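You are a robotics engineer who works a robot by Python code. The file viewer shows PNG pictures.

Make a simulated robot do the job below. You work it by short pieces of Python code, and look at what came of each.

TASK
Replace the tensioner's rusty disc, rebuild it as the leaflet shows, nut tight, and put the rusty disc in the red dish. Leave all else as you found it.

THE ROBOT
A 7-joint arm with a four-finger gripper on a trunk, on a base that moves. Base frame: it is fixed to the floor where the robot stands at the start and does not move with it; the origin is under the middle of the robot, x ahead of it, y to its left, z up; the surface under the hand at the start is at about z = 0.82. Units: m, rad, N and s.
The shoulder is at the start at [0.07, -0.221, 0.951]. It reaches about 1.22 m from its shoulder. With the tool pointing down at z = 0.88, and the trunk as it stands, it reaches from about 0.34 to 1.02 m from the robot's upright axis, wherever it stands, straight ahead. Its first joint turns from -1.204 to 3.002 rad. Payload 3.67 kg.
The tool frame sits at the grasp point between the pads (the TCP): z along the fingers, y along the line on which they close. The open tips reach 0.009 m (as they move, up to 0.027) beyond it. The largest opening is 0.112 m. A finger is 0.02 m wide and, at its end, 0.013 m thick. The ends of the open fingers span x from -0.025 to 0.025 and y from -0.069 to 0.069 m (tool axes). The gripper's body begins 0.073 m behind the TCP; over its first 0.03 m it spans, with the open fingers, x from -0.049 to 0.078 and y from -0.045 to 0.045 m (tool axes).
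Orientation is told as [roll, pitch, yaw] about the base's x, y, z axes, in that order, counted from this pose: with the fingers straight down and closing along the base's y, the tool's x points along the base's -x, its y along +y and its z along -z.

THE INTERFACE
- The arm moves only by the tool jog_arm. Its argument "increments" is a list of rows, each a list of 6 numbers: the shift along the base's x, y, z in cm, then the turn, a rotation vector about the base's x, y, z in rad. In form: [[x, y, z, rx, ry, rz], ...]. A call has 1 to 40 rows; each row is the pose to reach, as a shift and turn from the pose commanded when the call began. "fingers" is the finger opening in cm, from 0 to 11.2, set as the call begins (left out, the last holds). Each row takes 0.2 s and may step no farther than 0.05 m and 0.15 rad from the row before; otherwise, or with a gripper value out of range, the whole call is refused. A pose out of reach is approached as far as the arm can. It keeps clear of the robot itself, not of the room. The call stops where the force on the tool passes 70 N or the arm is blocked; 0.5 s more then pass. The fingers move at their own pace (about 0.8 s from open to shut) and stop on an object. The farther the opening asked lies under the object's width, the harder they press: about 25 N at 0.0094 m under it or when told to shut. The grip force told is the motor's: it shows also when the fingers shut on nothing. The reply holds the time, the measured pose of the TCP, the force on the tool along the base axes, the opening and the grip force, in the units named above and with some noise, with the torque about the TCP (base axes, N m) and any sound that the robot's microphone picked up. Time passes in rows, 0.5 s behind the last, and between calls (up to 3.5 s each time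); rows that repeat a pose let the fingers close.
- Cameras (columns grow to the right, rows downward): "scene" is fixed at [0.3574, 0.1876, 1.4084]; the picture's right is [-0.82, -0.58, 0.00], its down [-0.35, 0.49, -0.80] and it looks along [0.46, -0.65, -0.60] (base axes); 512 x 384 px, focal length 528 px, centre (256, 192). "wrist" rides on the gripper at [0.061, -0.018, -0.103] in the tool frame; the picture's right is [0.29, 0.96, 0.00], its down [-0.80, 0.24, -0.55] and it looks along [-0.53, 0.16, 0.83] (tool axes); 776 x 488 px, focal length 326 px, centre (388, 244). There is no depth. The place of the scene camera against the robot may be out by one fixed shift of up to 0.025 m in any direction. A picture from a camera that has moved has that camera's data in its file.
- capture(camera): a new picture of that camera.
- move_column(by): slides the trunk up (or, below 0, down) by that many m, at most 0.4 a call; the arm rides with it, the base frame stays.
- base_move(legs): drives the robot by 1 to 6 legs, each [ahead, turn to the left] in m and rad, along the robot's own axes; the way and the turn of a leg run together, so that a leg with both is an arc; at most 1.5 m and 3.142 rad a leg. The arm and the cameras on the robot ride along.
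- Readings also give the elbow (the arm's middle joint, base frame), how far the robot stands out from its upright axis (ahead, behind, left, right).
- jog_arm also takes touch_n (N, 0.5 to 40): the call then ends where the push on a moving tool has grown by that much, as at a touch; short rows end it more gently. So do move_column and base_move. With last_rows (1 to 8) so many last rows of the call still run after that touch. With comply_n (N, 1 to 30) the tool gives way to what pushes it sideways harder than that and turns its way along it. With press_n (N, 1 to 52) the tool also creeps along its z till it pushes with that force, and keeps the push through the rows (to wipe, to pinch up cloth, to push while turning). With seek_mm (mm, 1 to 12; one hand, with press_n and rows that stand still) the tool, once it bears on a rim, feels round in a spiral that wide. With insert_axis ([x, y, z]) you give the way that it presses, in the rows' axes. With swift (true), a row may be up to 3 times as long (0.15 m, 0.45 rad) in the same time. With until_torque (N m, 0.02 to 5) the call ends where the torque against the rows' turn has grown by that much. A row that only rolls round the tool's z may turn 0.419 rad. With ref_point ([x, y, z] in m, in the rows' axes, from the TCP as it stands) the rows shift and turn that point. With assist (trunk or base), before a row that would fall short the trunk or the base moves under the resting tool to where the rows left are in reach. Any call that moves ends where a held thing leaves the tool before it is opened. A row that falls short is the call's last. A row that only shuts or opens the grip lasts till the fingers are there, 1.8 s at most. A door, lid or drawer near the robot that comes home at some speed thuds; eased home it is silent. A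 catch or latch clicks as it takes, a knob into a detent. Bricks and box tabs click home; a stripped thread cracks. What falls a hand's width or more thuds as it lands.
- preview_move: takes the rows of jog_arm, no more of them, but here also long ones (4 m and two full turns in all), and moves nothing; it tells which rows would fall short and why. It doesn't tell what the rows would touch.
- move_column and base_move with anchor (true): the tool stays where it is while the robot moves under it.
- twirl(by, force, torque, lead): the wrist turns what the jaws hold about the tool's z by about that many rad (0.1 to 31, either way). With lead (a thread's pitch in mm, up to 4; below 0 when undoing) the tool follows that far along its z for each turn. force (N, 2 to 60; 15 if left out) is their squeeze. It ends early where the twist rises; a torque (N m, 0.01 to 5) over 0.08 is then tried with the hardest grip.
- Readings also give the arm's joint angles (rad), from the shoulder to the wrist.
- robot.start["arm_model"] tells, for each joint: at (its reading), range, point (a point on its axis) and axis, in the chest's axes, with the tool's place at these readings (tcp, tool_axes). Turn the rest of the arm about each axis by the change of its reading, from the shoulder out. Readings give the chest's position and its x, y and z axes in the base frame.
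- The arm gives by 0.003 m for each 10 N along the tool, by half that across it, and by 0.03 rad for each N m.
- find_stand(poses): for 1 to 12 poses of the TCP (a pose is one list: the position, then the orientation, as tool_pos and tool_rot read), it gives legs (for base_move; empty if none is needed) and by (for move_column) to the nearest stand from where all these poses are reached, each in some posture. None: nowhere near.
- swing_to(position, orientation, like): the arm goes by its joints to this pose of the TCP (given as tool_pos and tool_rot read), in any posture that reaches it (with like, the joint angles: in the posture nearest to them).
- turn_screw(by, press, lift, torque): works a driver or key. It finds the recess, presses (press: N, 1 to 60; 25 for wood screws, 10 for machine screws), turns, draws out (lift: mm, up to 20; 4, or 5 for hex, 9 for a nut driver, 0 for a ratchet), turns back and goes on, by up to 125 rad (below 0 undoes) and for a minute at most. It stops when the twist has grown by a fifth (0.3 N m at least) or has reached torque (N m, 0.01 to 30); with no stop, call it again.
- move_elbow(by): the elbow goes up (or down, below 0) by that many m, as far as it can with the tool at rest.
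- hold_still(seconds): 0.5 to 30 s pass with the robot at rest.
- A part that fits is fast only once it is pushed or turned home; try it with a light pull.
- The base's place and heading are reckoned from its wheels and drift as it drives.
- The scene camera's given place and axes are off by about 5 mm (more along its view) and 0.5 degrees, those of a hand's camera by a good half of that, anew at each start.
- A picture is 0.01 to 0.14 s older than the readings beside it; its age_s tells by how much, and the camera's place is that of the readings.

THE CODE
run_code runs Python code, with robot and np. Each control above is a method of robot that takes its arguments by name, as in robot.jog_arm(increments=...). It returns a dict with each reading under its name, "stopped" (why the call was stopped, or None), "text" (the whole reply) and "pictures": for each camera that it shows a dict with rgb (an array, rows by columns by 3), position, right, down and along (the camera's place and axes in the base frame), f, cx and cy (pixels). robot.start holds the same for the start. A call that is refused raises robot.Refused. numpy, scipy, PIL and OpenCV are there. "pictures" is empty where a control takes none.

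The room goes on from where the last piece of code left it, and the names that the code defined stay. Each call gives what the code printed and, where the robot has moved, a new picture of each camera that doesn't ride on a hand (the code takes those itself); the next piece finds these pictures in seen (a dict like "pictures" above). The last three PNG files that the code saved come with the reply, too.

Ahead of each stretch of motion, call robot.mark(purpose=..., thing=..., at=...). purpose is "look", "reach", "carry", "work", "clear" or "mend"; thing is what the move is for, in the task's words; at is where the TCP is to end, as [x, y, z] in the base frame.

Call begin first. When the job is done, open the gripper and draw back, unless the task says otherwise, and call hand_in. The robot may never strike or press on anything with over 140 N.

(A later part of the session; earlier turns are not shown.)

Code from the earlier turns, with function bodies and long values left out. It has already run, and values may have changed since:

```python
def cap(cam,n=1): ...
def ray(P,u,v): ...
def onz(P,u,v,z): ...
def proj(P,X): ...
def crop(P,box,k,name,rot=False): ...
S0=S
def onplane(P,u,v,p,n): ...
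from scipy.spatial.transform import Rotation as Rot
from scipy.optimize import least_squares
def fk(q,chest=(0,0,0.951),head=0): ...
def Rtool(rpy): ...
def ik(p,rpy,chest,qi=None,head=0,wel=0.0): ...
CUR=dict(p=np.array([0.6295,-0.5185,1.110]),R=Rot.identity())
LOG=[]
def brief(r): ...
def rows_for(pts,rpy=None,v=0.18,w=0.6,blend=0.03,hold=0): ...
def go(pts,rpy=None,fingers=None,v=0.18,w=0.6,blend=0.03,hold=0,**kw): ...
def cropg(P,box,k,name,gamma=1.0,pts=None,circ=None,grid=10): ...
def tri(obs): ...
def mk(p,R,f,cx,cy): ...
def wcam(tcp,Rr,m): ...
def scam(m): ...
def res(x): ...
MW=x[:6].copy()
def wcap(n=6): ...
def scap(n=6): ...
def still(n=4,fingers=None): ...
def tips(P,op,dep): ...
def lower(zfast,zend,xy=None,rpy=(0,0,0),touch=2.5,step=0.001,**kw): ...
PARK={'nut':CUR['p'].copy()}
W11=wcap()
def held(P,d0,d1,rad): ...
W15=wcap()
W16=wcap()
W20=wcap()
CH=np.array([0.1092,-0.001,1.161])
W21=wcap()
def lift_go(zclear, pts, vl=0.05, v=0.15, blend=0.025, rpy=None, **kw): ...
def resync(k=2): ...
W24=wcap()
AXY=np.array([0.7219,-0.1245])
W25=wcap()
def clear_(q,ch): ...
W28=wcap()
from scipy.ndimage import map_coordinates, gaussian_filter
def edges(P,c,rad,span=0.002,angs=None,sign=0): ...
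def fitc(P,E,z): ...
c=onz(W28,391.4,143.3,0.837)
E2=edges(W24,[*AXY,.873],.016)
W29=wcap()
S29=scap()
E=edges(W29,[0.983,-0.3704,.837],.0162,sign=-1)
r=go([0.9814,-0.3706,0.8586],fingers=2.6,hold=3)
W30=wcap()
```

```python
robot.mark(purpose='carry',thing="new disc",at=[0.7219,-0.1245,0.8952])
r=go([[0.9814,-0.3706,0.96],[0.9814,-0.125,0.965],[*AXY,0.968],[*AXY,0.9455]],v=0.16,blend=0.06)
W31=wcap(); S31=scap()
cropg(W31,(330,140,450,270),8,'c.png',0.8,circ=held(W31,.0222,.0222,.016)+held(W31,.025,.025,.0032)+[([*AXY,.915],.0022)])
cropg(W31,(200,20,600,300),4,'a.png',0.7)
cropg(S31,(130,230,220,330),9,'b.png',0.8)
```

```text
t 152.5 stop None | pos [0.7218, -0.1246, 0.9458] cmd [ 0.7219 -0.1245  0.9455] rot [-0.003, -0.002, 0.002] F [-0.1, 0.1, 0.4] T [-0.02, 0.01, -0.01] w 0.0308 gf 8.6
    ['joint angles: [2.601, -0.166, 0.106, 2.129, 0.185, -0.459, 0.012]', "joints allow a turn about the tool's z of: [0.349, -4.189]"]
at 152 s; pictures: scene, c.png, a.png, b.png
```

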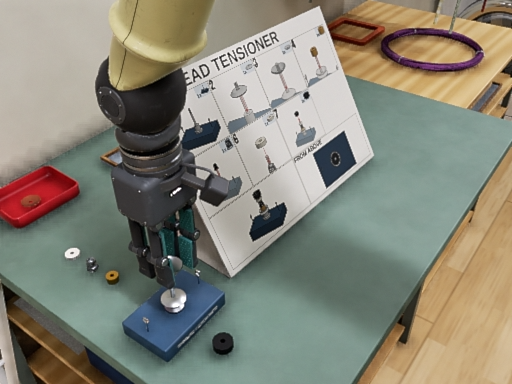

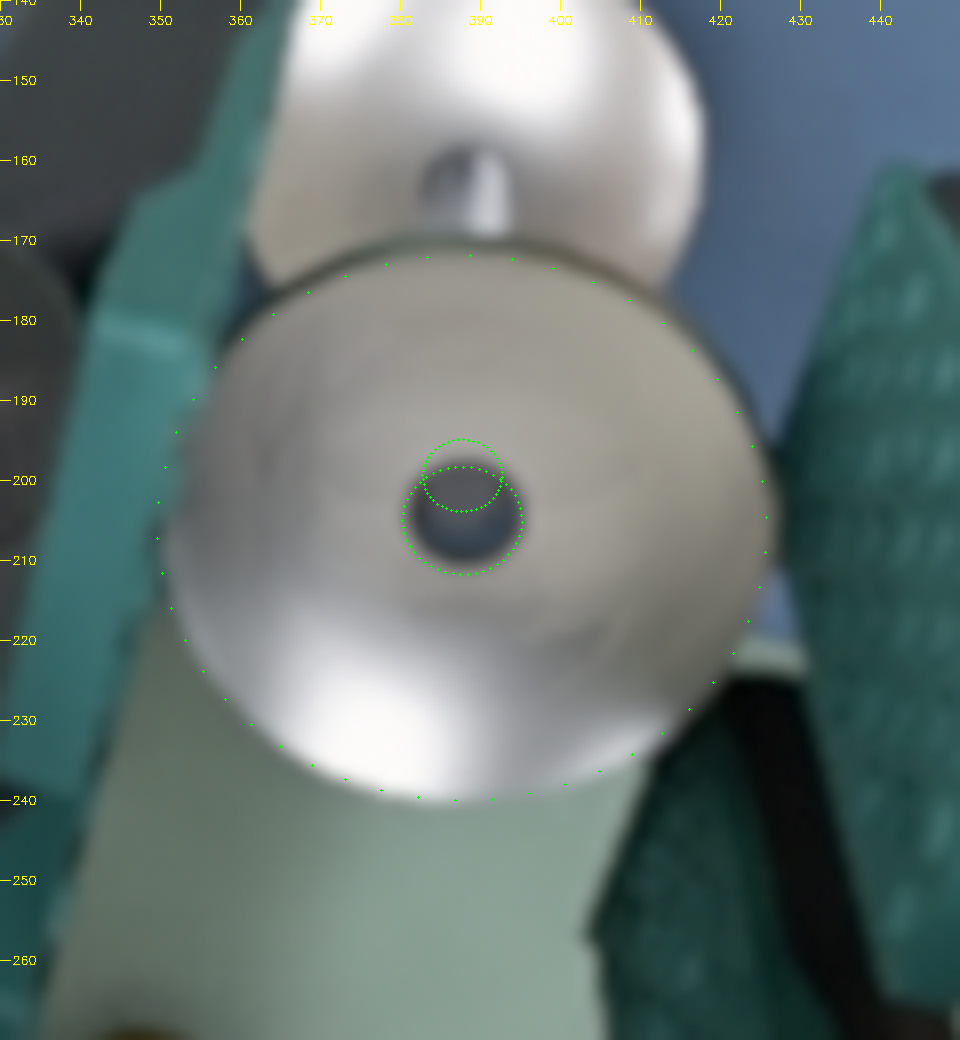

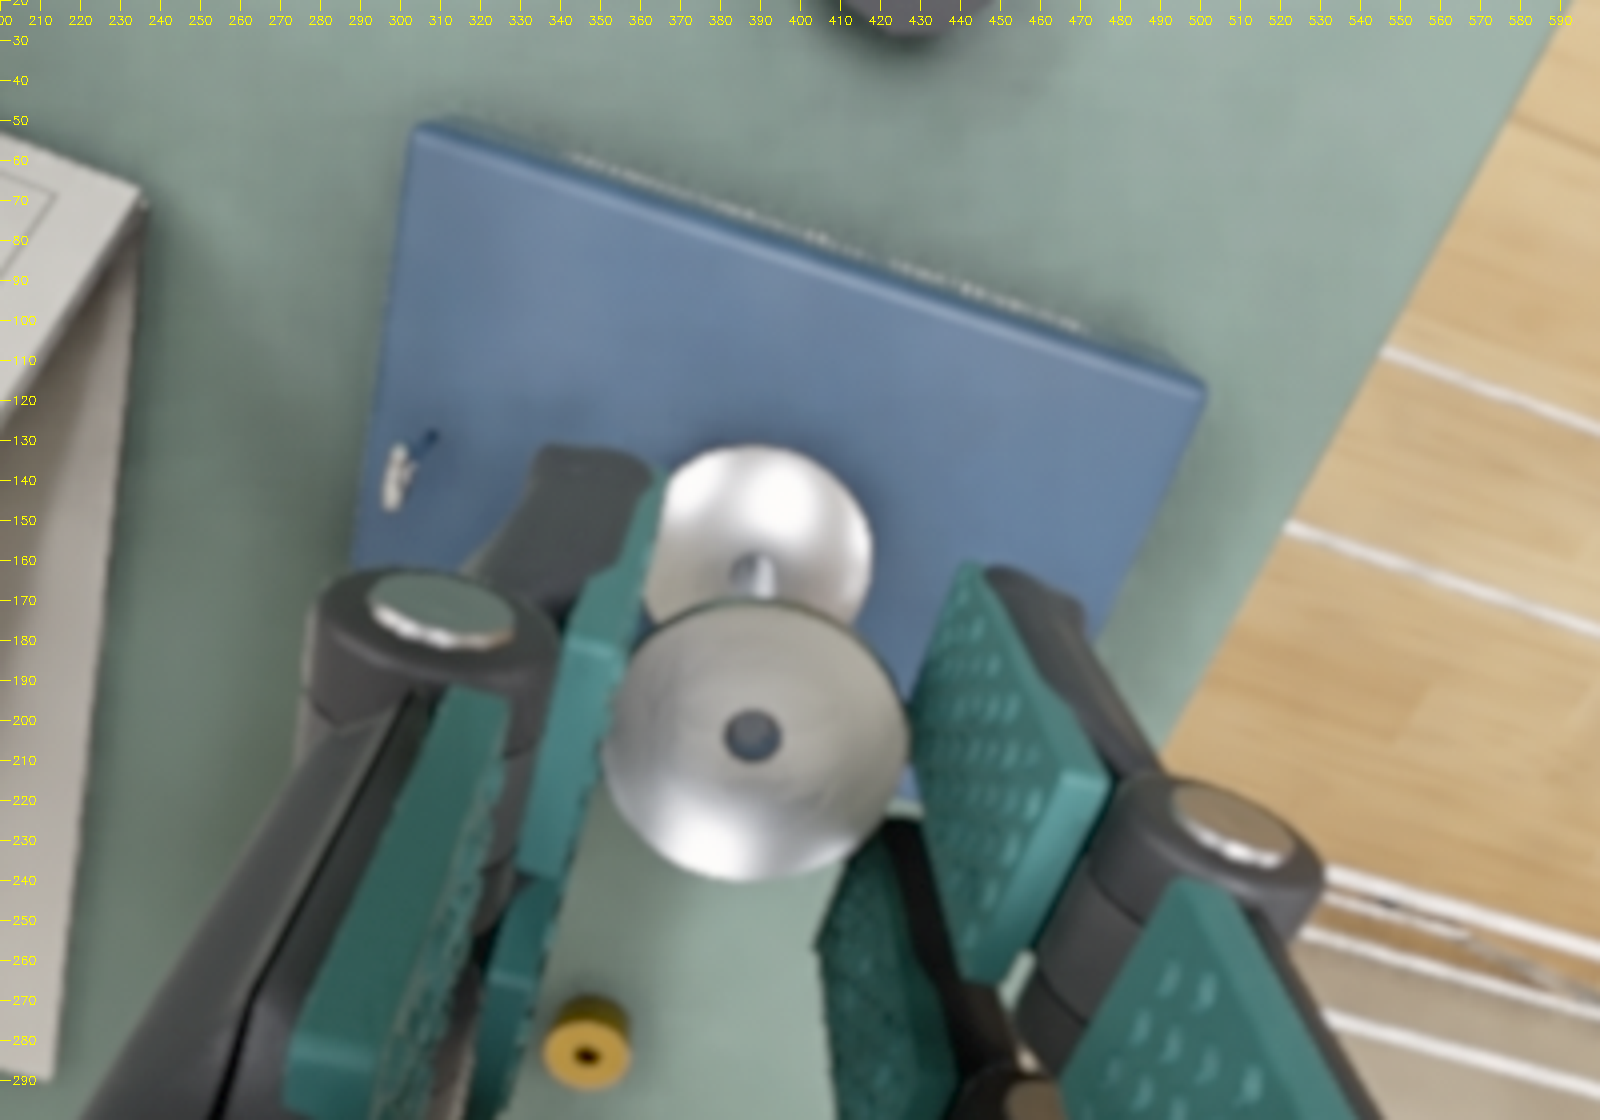

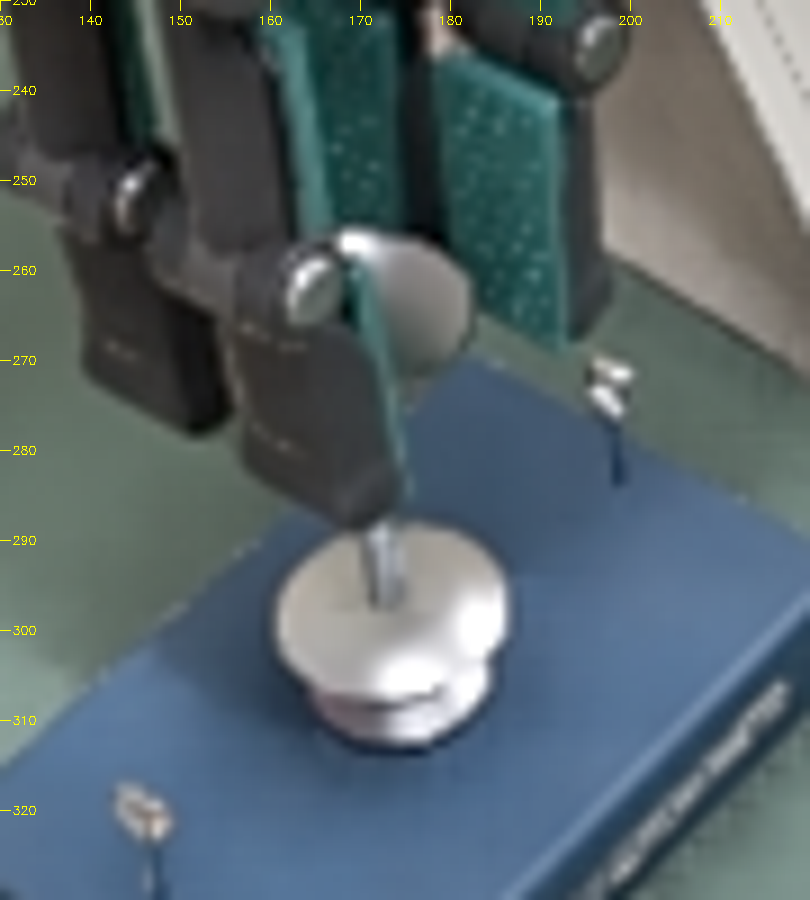

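```python
def insert(zs,xy=None,rpy=None,touch=2.5,**kw):
    p=CUR['p']; xy=p[:2] if xy is None else np.array(xy)
    Rt=CUR['R'] if rpy is None else Rot.from_euler('xyz',rpy); rv=(Rt*CUR['R'].inv()).as_rotvec()
    rows=np.array([[*((xy-p[:2])*100),(z-p[2])*100,*rv] for z in zs],float).tolist()
    r=robot.jog_arm(increments=rows,touch_n=touch,**kw)
    CUR['p']=np.array([*xy,r['tool_pos'][2] if r['stopped'] else zs[-1]]); CUR['R']=Rt
    LOG.append((CUR['p'].copy(),{k:v for k,v in r.items() if k!='pictures'})); brief(r); return r
zs=np.r_[np.arange(0.944,0.9375,-0.0015),np.linspace(0.935,0.8985,9),np.arange(0.8975,0.8915,-0.001)]
r=insert(zs)
W32=wcap(); S32=scap()
cropg(W32,(330,150,450,280),8,'c.png',0.8,circ=held(W32,.0222,.0222,.016)+[([*AXY,.915],.0022)])
cropg(S32,(130,230,220,330),9,'b.png',0.8)
```

```text
t 154.9 stop stopped in row 10: the force on the tool changed by as much as was asked; the commanded pose now lies on the row's line, as far along as the tool got | pos [0.7224, -0.1247, 0.9252] cmd [ 0.7219 -0.1245  0.9252] rot [-0.003, -0.002, 0.002] F [0.1, -0.1, 0.6] T [0.01, 0.04, -0.01] w 0.0304 gf 7.8
    ['joint angles: [2.562, -0.166, 0.106, 2.128, 0.185, -0.424, 0.012]', "joints allow a turn about the tool's z of: [0.349, -4.189]", "stopped in row 10: the force on the tool changed by as much as was asked; the commanded pose now lies on the row's line, as far along as the tool got"]
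at 155 s; pictures: scene, c.png, b.png
```

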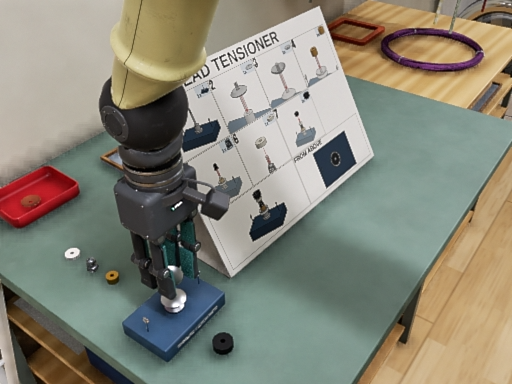

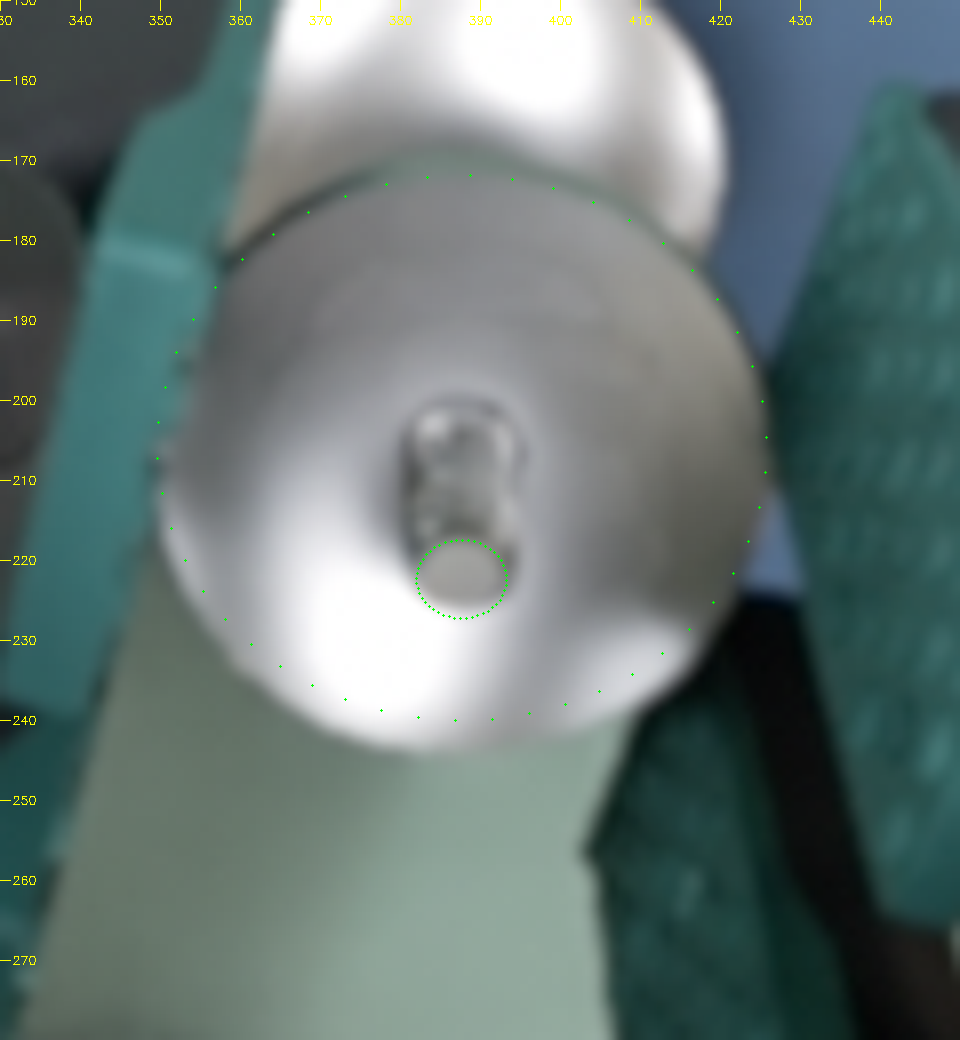

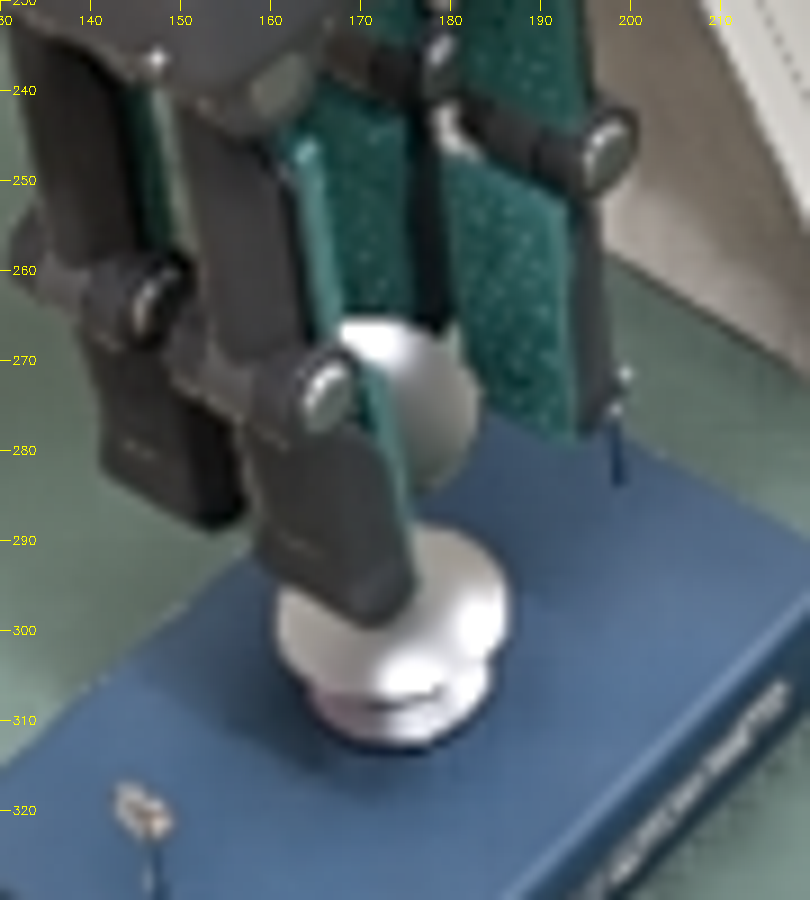

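```python
robot.mark(purpose='clear',thing="new disc",at=CUR['p'].round(4).tolist())
r=still(1,3.7); resync()
W33=wcap(); S33=scap()
cropg(W33,(330,130,450,260),8,'c.png',0.8,circ=[([*AXY,.915],.0022),([*AXY,.873],.016)])
cropg(S33,(145,252,200,320),16,'a.png',0.8,circ=[([.7223,-.1245,.873],.016),([.7223,-.1245,.864],.016)])
```

```text
t 155.7 stop None | pos [0.7213, -0.1235, 0.926] cmd [ 0.7219 -0.1245  0.9252] rot [-0.003, -0.002, 0.002] F [0.1, 0.4, 0.3] T [0.01, -0.03, -0.01] w 0.0372 gf 0.1
    ['mean force: [-0.31, 0.03, -0.01]', 'joint angles: [2.562, -0.168, 0.108, 2.128, 0.185, -0.424, 0.014]', "joints allow a turn about the tool's z of: [0.349, -4.189]"]
resync [0.0003 0.     0.0001 0.0008]
at 156 s; pictures: scene, c.png, a.png
```

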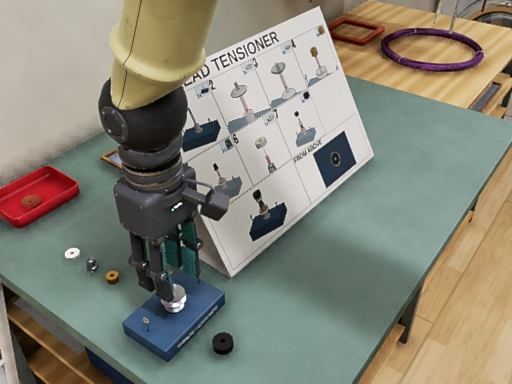

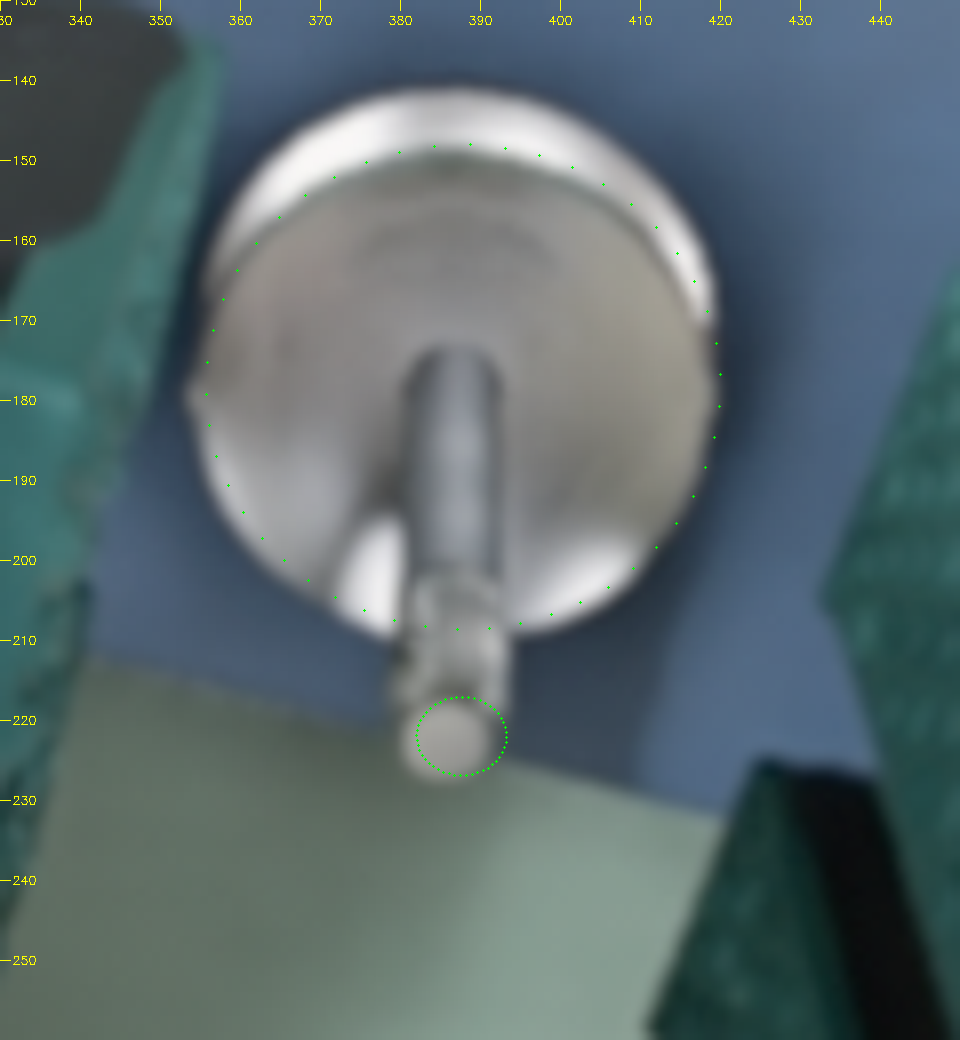

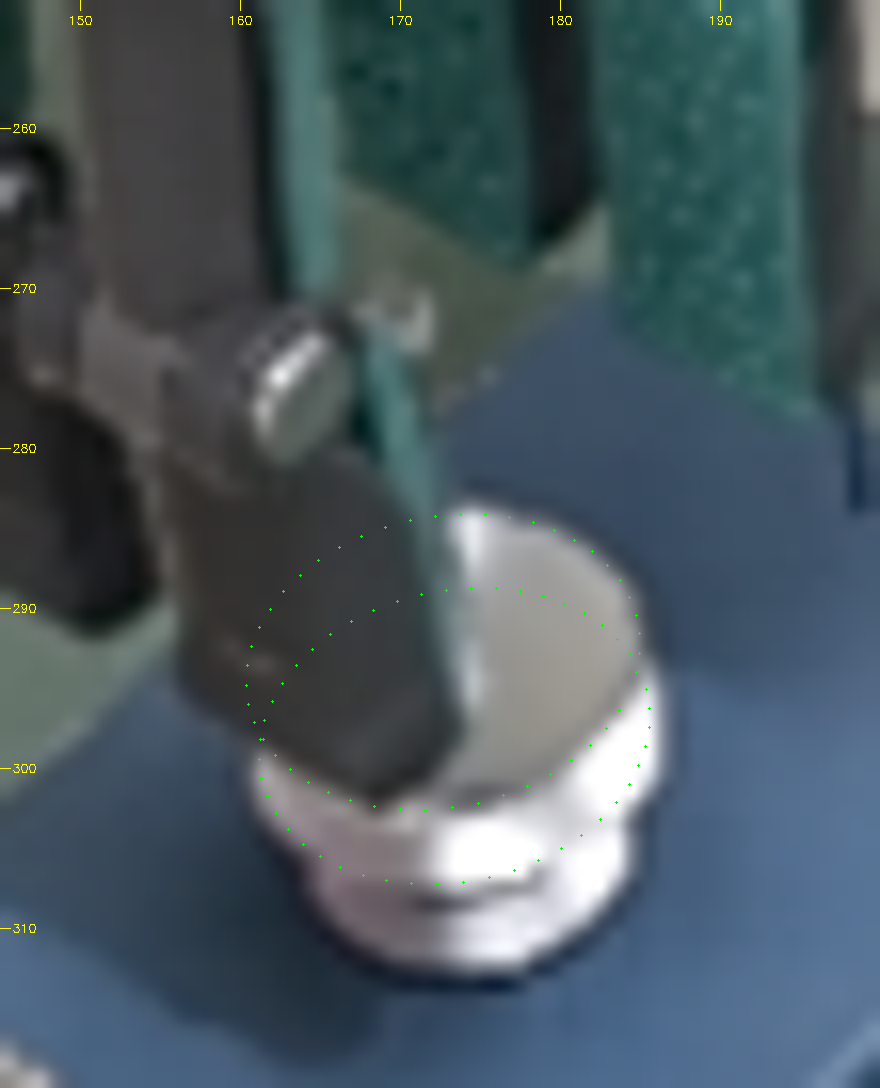

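```python
pb=PARK['brass']+[0,0,0.001]
robot.mark(purpose='reach',thing="brass spacer",at=pb.round(4).tolist())
CUR['R']=Rot.from_euler('xyz',[-0.001,-0.001,0.001])
r=go([[*AXY,0.965],[pb[0],pb[1],0.955],pb],rpy=[0,0,0],fingers=2.8,v=0.14,blend=0.04)
W34=wcap()
E=edges(W34,pb-[0,0,.0205],.009,sign=-1); print(fitc(W34,E,pb[2]-.0205))
cropg(W34,(340,145,440,255),8,'a.png',0.7,circ=held(W34,.0205,.0295,.009))
```

```text
t 158.4 stop None | pos [0.847, -0.1259, 0.8494] cmd [ 0.848  -0.125   0.8507] rot [-0.003, -0.002, 0.002] F [1.2, 0.1, 2.0] T [0.0, 0.0, 0.0] w 0.0284 gf 0.0
    ['joint angles: [2.302, -0.164, 0.045, 1.796, 0.15, -0.499, 0.023]', "joints allow a turn about the tool's z of: [0.698, -4.014]"]
(array([ 0.84874, -0.12422,  0.00921]), 0.04)
at 158 s; pictures: scene, a.png
```

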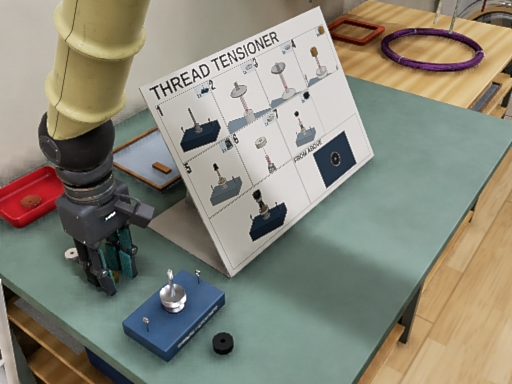

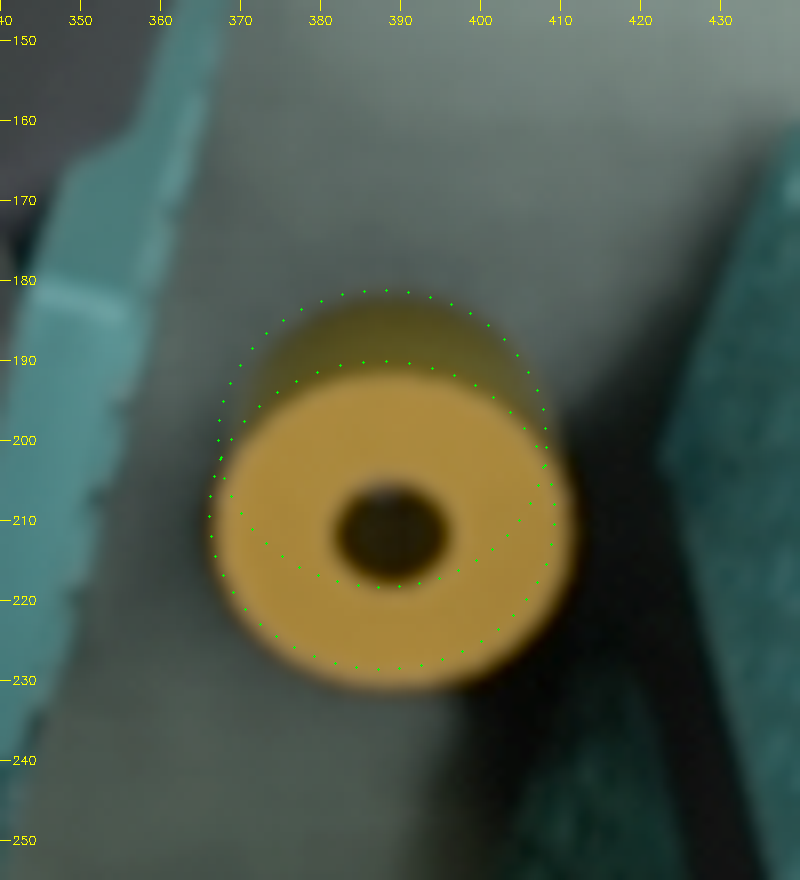

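```python
r=go(CUR['p']+[0.0003,0.0006,0.0007],fingers=1.05,hold=3)
assert 0.012<r['grip_width']<0.017 and r['gripper_force']>4
robot.mark(purpose='carry',thing="brass spacer",at=[0.7221,-0.1247,0.9013])
AXY=np.array([0.7221,-0.1247])
r=go([[*CUR['p'][:2],0.965],[*AXY,0.968],[*AXY,0.948]],v=0.13,blend=0.04)
W35=wcap(); S35=scap()
cropg(W35,(340,125,440,245),9,'a.png',0.7,circ=held(W35,.0205,.0295,.009)+[([*AXY,.873],.016),([*AXY,.871],.003)])
cropg(S35,(130,230,220,330),9,'b.png',0.8)
```

```text
t 159.6 stop None | pos [0.8481, -0.1249, 0.8509] cmd [ 0.8483 -0.1244  0.8514] rot [-0.003, -0.002, 0.002] F [0.1, 0.4, -0.3] T [0.05, 0.0, 0.0] w 0.0139 gf 7.1
    ['mean force: [-0.29, 0.21, -0.46]', 'joint angles: [2.302, -0.166, 0.047, 1.794, 0.15, -0.501, 0.023]', "joints allow a turn about the tool's z of: [0.698, -4.014]"]
t 162.5 stop None | pos [0.7215, -0.1253, 0.9492] cmd [ 0.7221 -0.1247  0.948 ] rot [-0.003, -0.002, 0.002] F [-0.4, 0.6, -0.4] T [0.03, 0.04, -0.01] w 0.0139 gf 7.5
    ['joint angles: [2.606, -0.162, 0.11, 2.129, 0.178, -0.466, 0.019]', "joints allow a turn about the tool's z of: [0.349, -4.189]"]
at 162 s; pictures: scene, a.png, b.png
```

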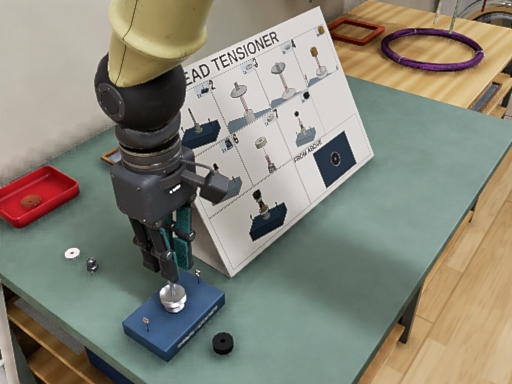

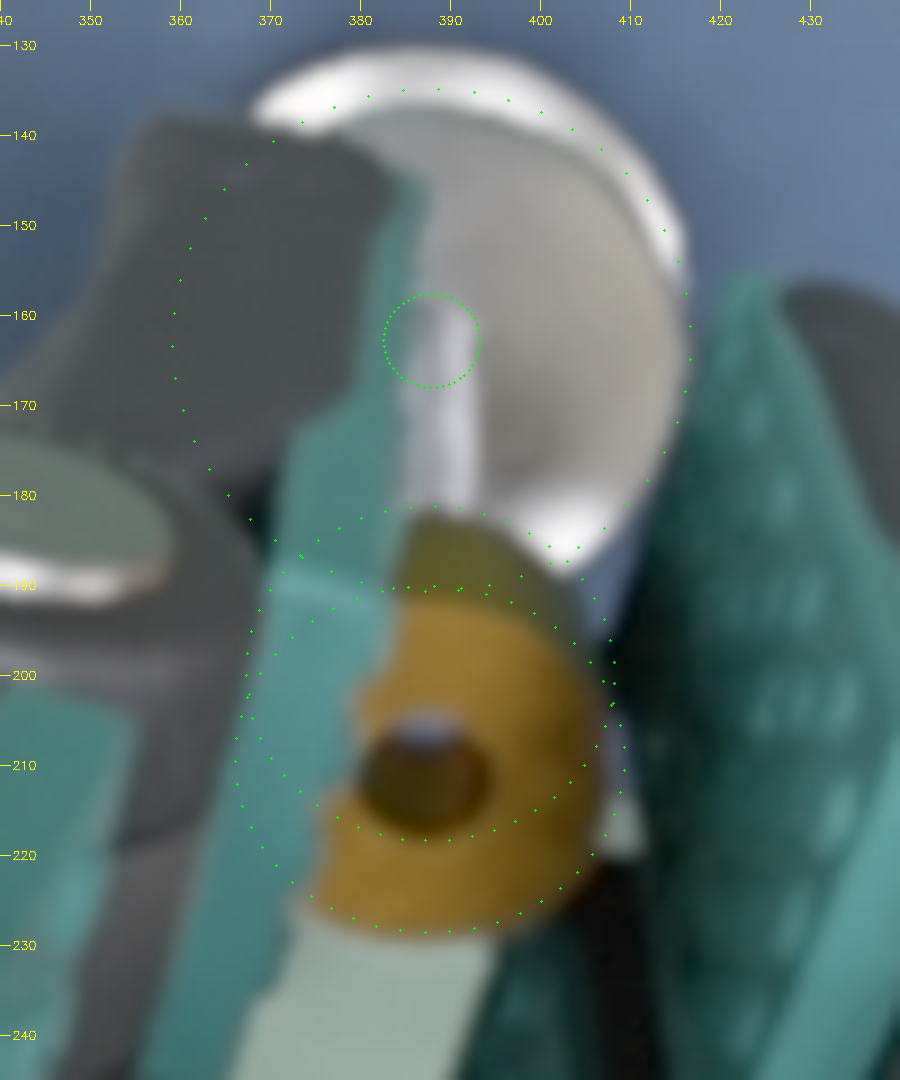

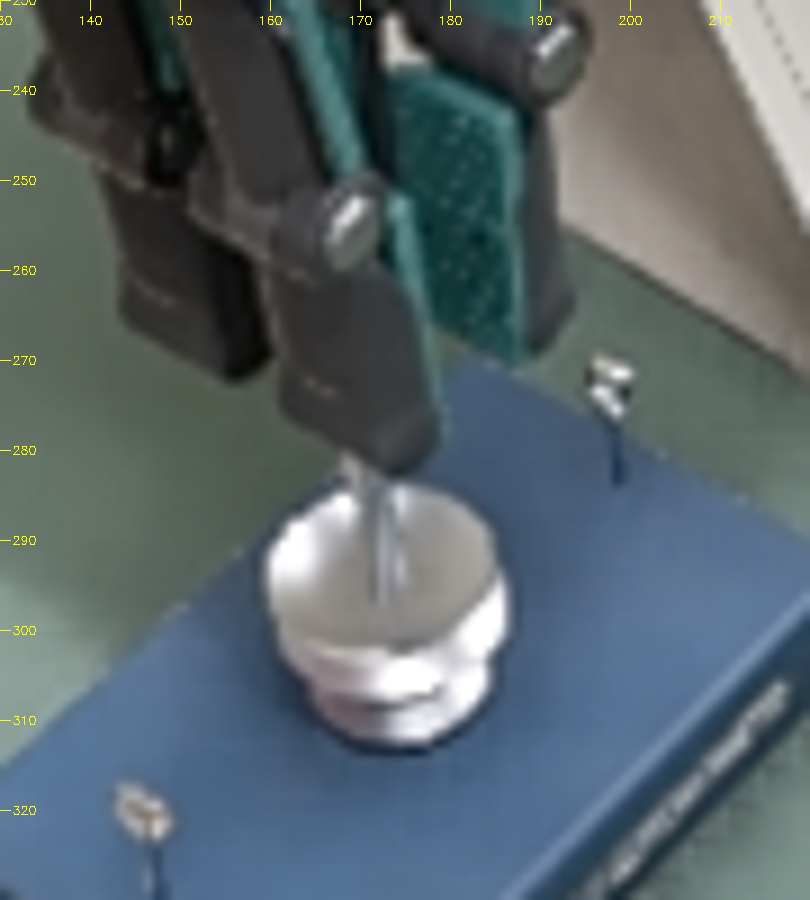

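```python
BC=np.array([0.7221,-0.1247]); ZB=0.8445; PSI=-0.005
def bpt(a,b,psi=None):
    psi=PSI if psi is None else psi
    return np.stack([BC[0]+a*np.cos(psi)-b*np.sin(psi),BC[1]+a*np.sin(psi)+b*np.cos(psi),ZB+0*a+0*b],-1)
def base_edges(P):
    g=gaussian_filter(P['rgb'].astype(float),(0.7,0.7,0)); bl=(g[...,2]-g[...,1])/(g.sum(2)+30); lum=g.sum(2); out=[]
    s=np.linspace(-.004,.004,81)
    def prof(img,X): uv=proj(P,X); return uv,map_coordinates(img,[uv[:,1]-.5,uv[:,0]-.5],order=1)
    def cross(uv,v):
        hi,lo=v[:8].mean(),v[-8:].mean()
        if hi-lo<0.04: return None
        f=np.clip((v-lo)/(hi-lo),0,1).mean(); return uv[0]+(uv[-1]-uv[0])*f
    for k,sg in((0,-1),(1,1)):
        for a in np.linspace(-.034,-.006,15):
            c=cross(*prof(bl,bpt(a,sg*(.0595+s))))
            if c is not None: out.append((k,*c))
    for b in np.linspace(-.053,.053,40):
        uv,v=prof(lum,bpt(-.039+s*.75,b)); d=gaussian_filter(np.gradient(v),4); i=np.argmax(d[5:-5])+5; out.append((2,*uv[i]))
    return np.array(out)
def reg(P,tilt=(0,0)):
    E=base_edges(P)
    def cam(p): return wcam(P['tcp']+p[:3],Rot.from_euler('xyz',[*tilt,p[3]]).as_matrix(),MW)
    def f(p):
        C=cam(p); X=np.array([onz(C,u,v,ZB) for _,u,v in E])[:,:2]-BC
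        a=X@[np.cos(PSI),np.sin(PSI)]; b=X@[-np.sin(PSI),np.cos(PSI)]
        return 1000*np.where(E[:,0]==0,b+.0595,np.where(E[:,0]==1,b-.0595,a+.039))
    s=least_squares(f,np.zeros(4),x_scale=.001,loss='cauchy',f_scale=.2)
    C=cam(s.x); C['rgb']=P['rgb']; C['tcp']=P['tcp']+s.x[:3]
    return s.x,C,np.median(abs(s.fun))
for n,P,uv,t in [(11,W11,(387.8,221),(.002,0)),(15,W15,(389.7,209.3),(.002,-.001)),(16,W16,(388,246.3),(.002,-.001)),(20,W20,(388.3,232.8),(-.001,.001)),(21,W21,(387.6,262.5),(0,0)),(24,W24,(388.7,244.8),(-.001,0)),(25,W25,(386.7,271),(-.001,0)),(31,W31,(388.1,199.5),(-.003,-.002)),(33,W33,(386.5,222.2),(-.003,-.002)),(35,W35,None,(-.003,-.002))]:
    d,C,e=reg(P,t); print(n,(d*1000).round(2),round(e,2),None if uv is None else ((onz(C,*uv,.915)[:2]-BC)*1000).round(2))
print('hole in hand',((onz(W35,387.3,211.2,W35['tcp'][2]-.0208)-W35['tcp'])*1000).round(2))
```

```text
11 [-2.04  0.49  0.17 -1.76] 0.02 [-1.14 -0.22]
15 [-1.51  0.05  0.88 -1.27] 0.03 [-0.99  0.05]
16 [-1.16  0.51  0.8  -1.69] 0.03 [-1.01  0.27]
20 [-0.83  0.24  1.51 -1.37] 0.04 [-1.11 -0.02]
21 [-1.99  0.01  1.7  -1.77] 0.04 [-0.9   0.18]
24 [-1.12 -0.44 -0.16 -1.98] 0.03 [-1.14 -0.21]
25 [-1.66 -0.07  0.28 -1.34] 0.03 [-1.29  0.05]
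31 [-1.88 -0.27  0.4  -1.28] 0.03 [-1.87  0.  ]
33 [-1.61  0.48  0.5  -1.39] 0.03 [-1.33  0.28]
35 [-2.58  0.35  1.66 -1.49] 0.03 None
hole in hand [  0.7  -0.  -20.8]
at 162 s; pictures: none, as the robot has not moved
```

```python
STUD=BC+[-0.0011,0.00005]
CUR['p'][2]+=0.0007
xy=CUR['p'][:2]+[0.00085,-0.0003]
zs=np.r_[0.9478,0.9468,np.arange(0.9455,0.940,-0.0013),np.linspace(0.938,0.9045,11),np.arange(0.9035,0.8975,-0.001)]
r=insert(zs,xy=xy,touch=3)
W36=wcap(); S36=scap()
d,C,e=reg(W36,r['tool_rot'][:2]); print((d*1000).round(2),e,((STUD-C['tcp'][:2])*1000).round(2))
cropg(C,(340,145,440,275),8,'a.png',0.7,circ=held(C,.0205,.0295,.009)+[([*STUD,.873],.016),([*STUD,.915],.0022)])
cropg(S36,(130,230,220,330),9,'b.png',0.8)
```

```text
t 164.9 stop stopped in row 10: the force on the tool changed by as much as was asked; the commanded pose now lies on the row's line, as far along as the tool got | pos [0.7216, -0.1247, 0.9388] cmd [ 0.723  -0.125   0.9388] rot [-0.001, 0.0, 0.002] F [-1.2, 2.2, 0.3] T [0.04, 0.05, 0.01] w 0.0139 gf 7.5
    ['joint angles: [2.585, -0.161, 0.108, 2.126, 0.178, -0.449, 0.017]', "joints allow a turn about the tool's z of: [0.349, -4.189]", "stopped in row 10: the force on the tool changed by as much as was asked; the commanded pose now lies on the row's line, as far along as the tool got"]
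[-2.    0.01  0.02 -1.14] 0.027024968584799663 [0.05 0.34]
at 165 s; pictures: scene, a.png, b.png
```

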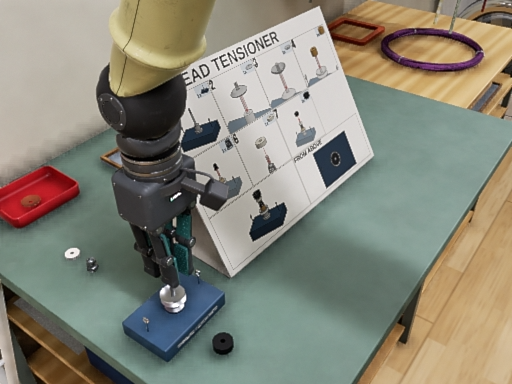

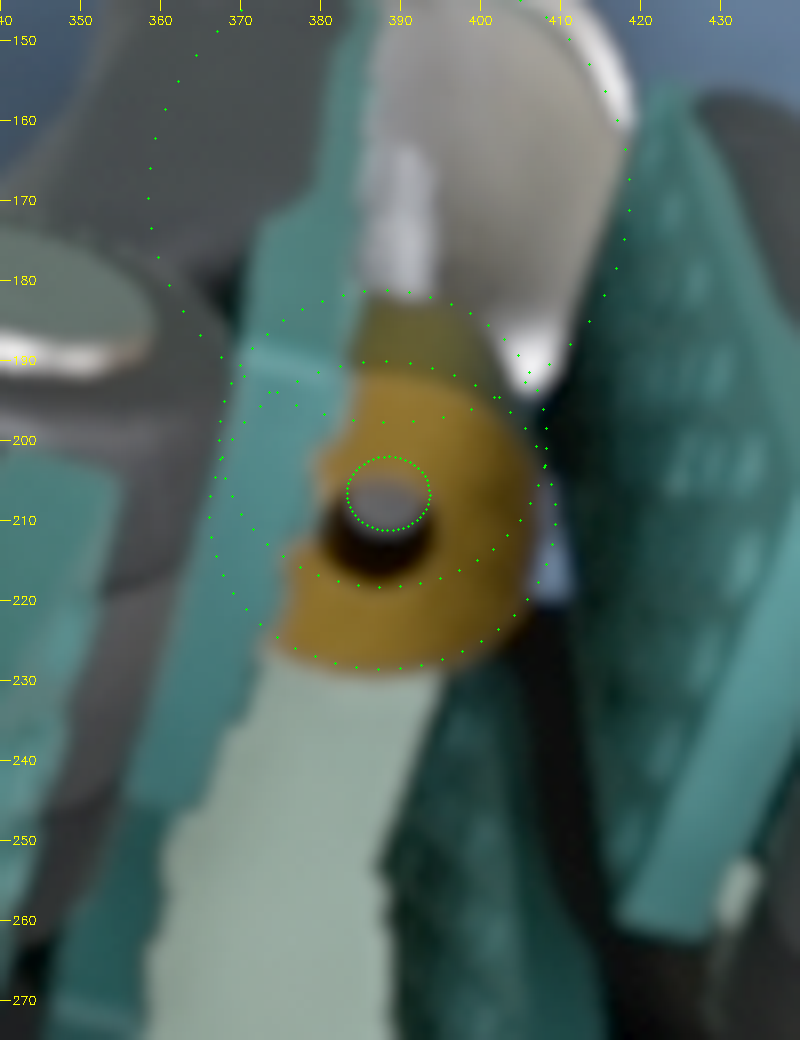

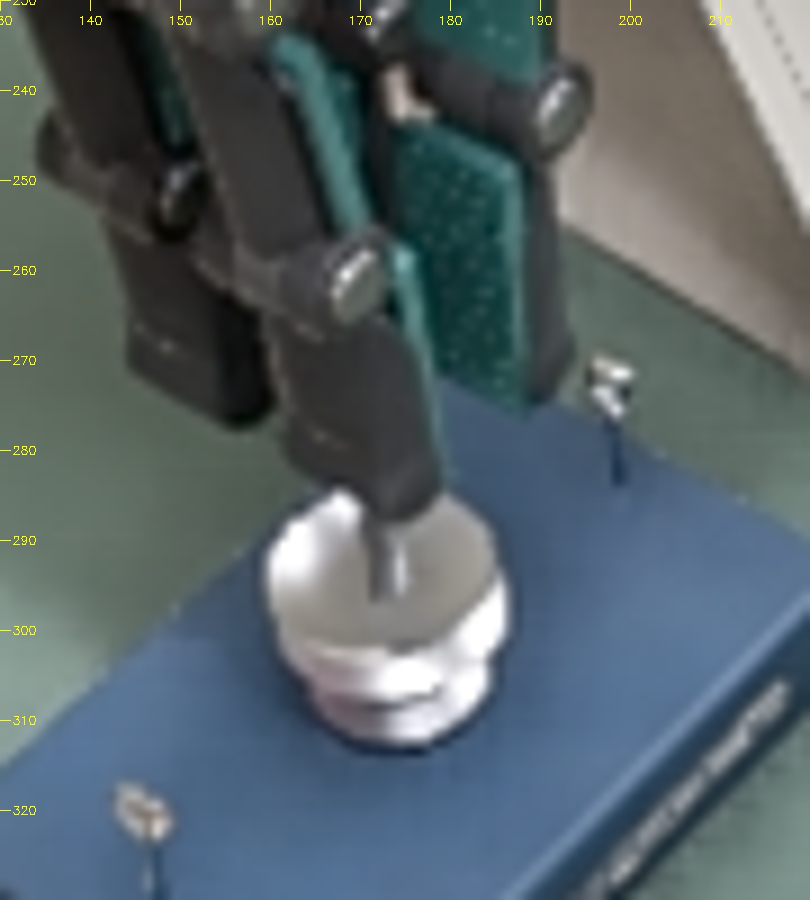

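```python
xy=CUR['p'][:2]+[-0.0003,0.00045]
zs=np.r_[0.938,np.linspace(0.936,0.9045,10),np.arange(0.9035,0.8975,-0.001)]
r=insert(zs,xy=xy,touch=3.5)
W37=wcap(); S37=scap()
d,C,e=reg(W37,r['tool_rot'][:2]); print((d*1000).round(2),e,((STUD-C['tcp'][:2])*1000).round(2))
cropg(C,(340,145,440,275),8,'a.png',0.7,circ=held(C,.0205,.0295,.009)+[([*STUD,.873],.016),([*STUD,.915],.0022)])
cropg(S37,(130,230,220,330),9,'b.png',0.8)
```

```text
t 166.4 stop stopped in row 5: the force on the tool changed by as much as was asked; the commanded pose now lies on the row's line, as far along as the tool got | pos [0.7224, -0.1254, 0.9313] cmd [ 0.7226 -0.1246  0.9313] rot [-0.001, -0.002, 0.002] F [-0.8, 0.5, 1.3] T [-0.02, -0.01, 0.0] w 0.0139 gf 7.4
    ['joint angles: [2.571, -0.162, 0.108, 2.126, 0.178, -0.435, 0.017]', "joints allow a turn about the tool's z of: [0.349, -4.189]", "stopped in row 5: the force on the tool changed by as much as was asked; the commanded pose now lies on the row's line, as far along as the tool got"]
[-1.85 -0.47  0.55 -1.08] 0.01889078104809136 [0.2  0.37]
at 166 s; pictures: scene, a.png, b.png
```

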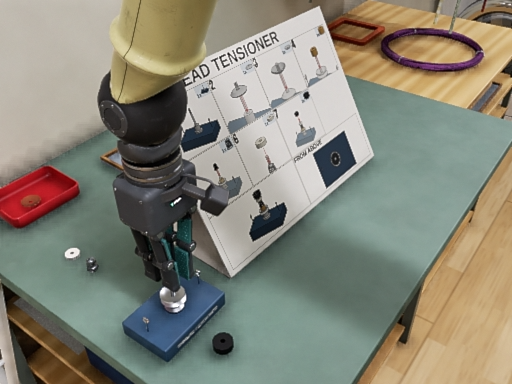

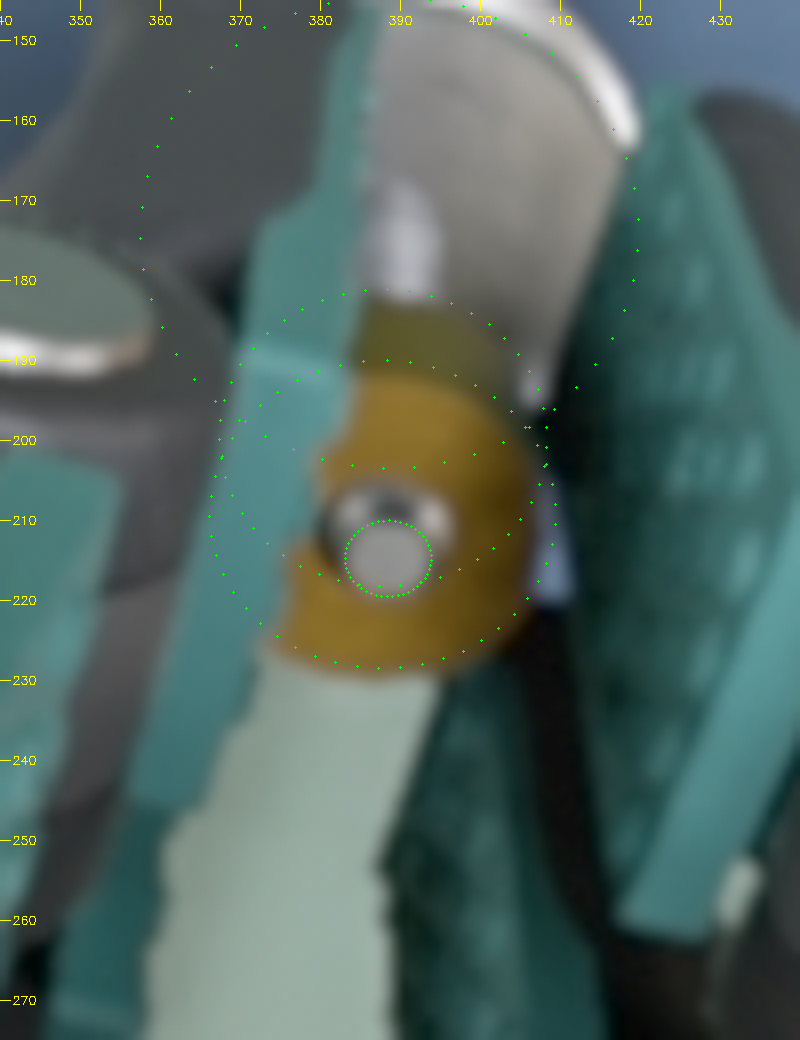

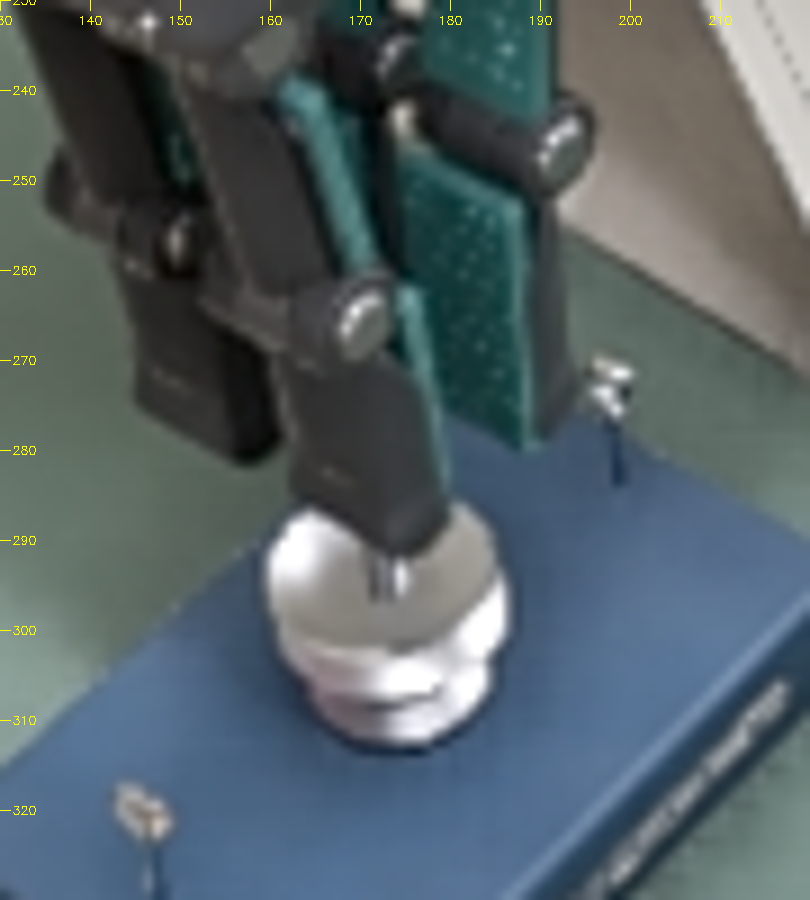

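```python
xy=CUR['p'][:2]+[-0.0002,0.0004]
zs=np.r_[0.9305,np.linspace(0.929,0.9045,11),np.arange(0.9035,0.9004,-0.001)]
r=insert(zs,xy=xy,touch=7)
W37=wcap(); S37=scap()
d,C,e=reg(W37,r['tool_rot'][:2]); print((d*1000).round(2),e,((STUD-C['tcp'][:2])*1000).round(2))
cropg(C,(340,145,440,275),8,'a.png',0.7,circ=held(C,.0205,.0295,.009)+[([*STUD,.873],.016),([*STUD,.915],.0022)])
cropg(S37,(130,230,220,330),9,'b.png',0.8)
```

```text
t 169.9 stop None | pos [0.722, -0.1246, 0.9012] cmd [ 0.7224 -0.1242  0.9005] rot [-0.003, 0.0, 0.002] F [-3.8, -1.5, 1.7] T [0.02, 0.07, 0.01] w 0.0139 gf 7.8
    ['joint angles: [2.515, -0.166, 0.106, 2.121, 0.18, -0.386, 0.017]', "joints allow a turn about the tool's z of: [0.524, -4.189]"]
[-1.47 -0.19  1.92 -1.7 ] 0.03532383376177173 [ 0.02 -0.31]
at 170 s; pictures: scene, a.png, b.png
```

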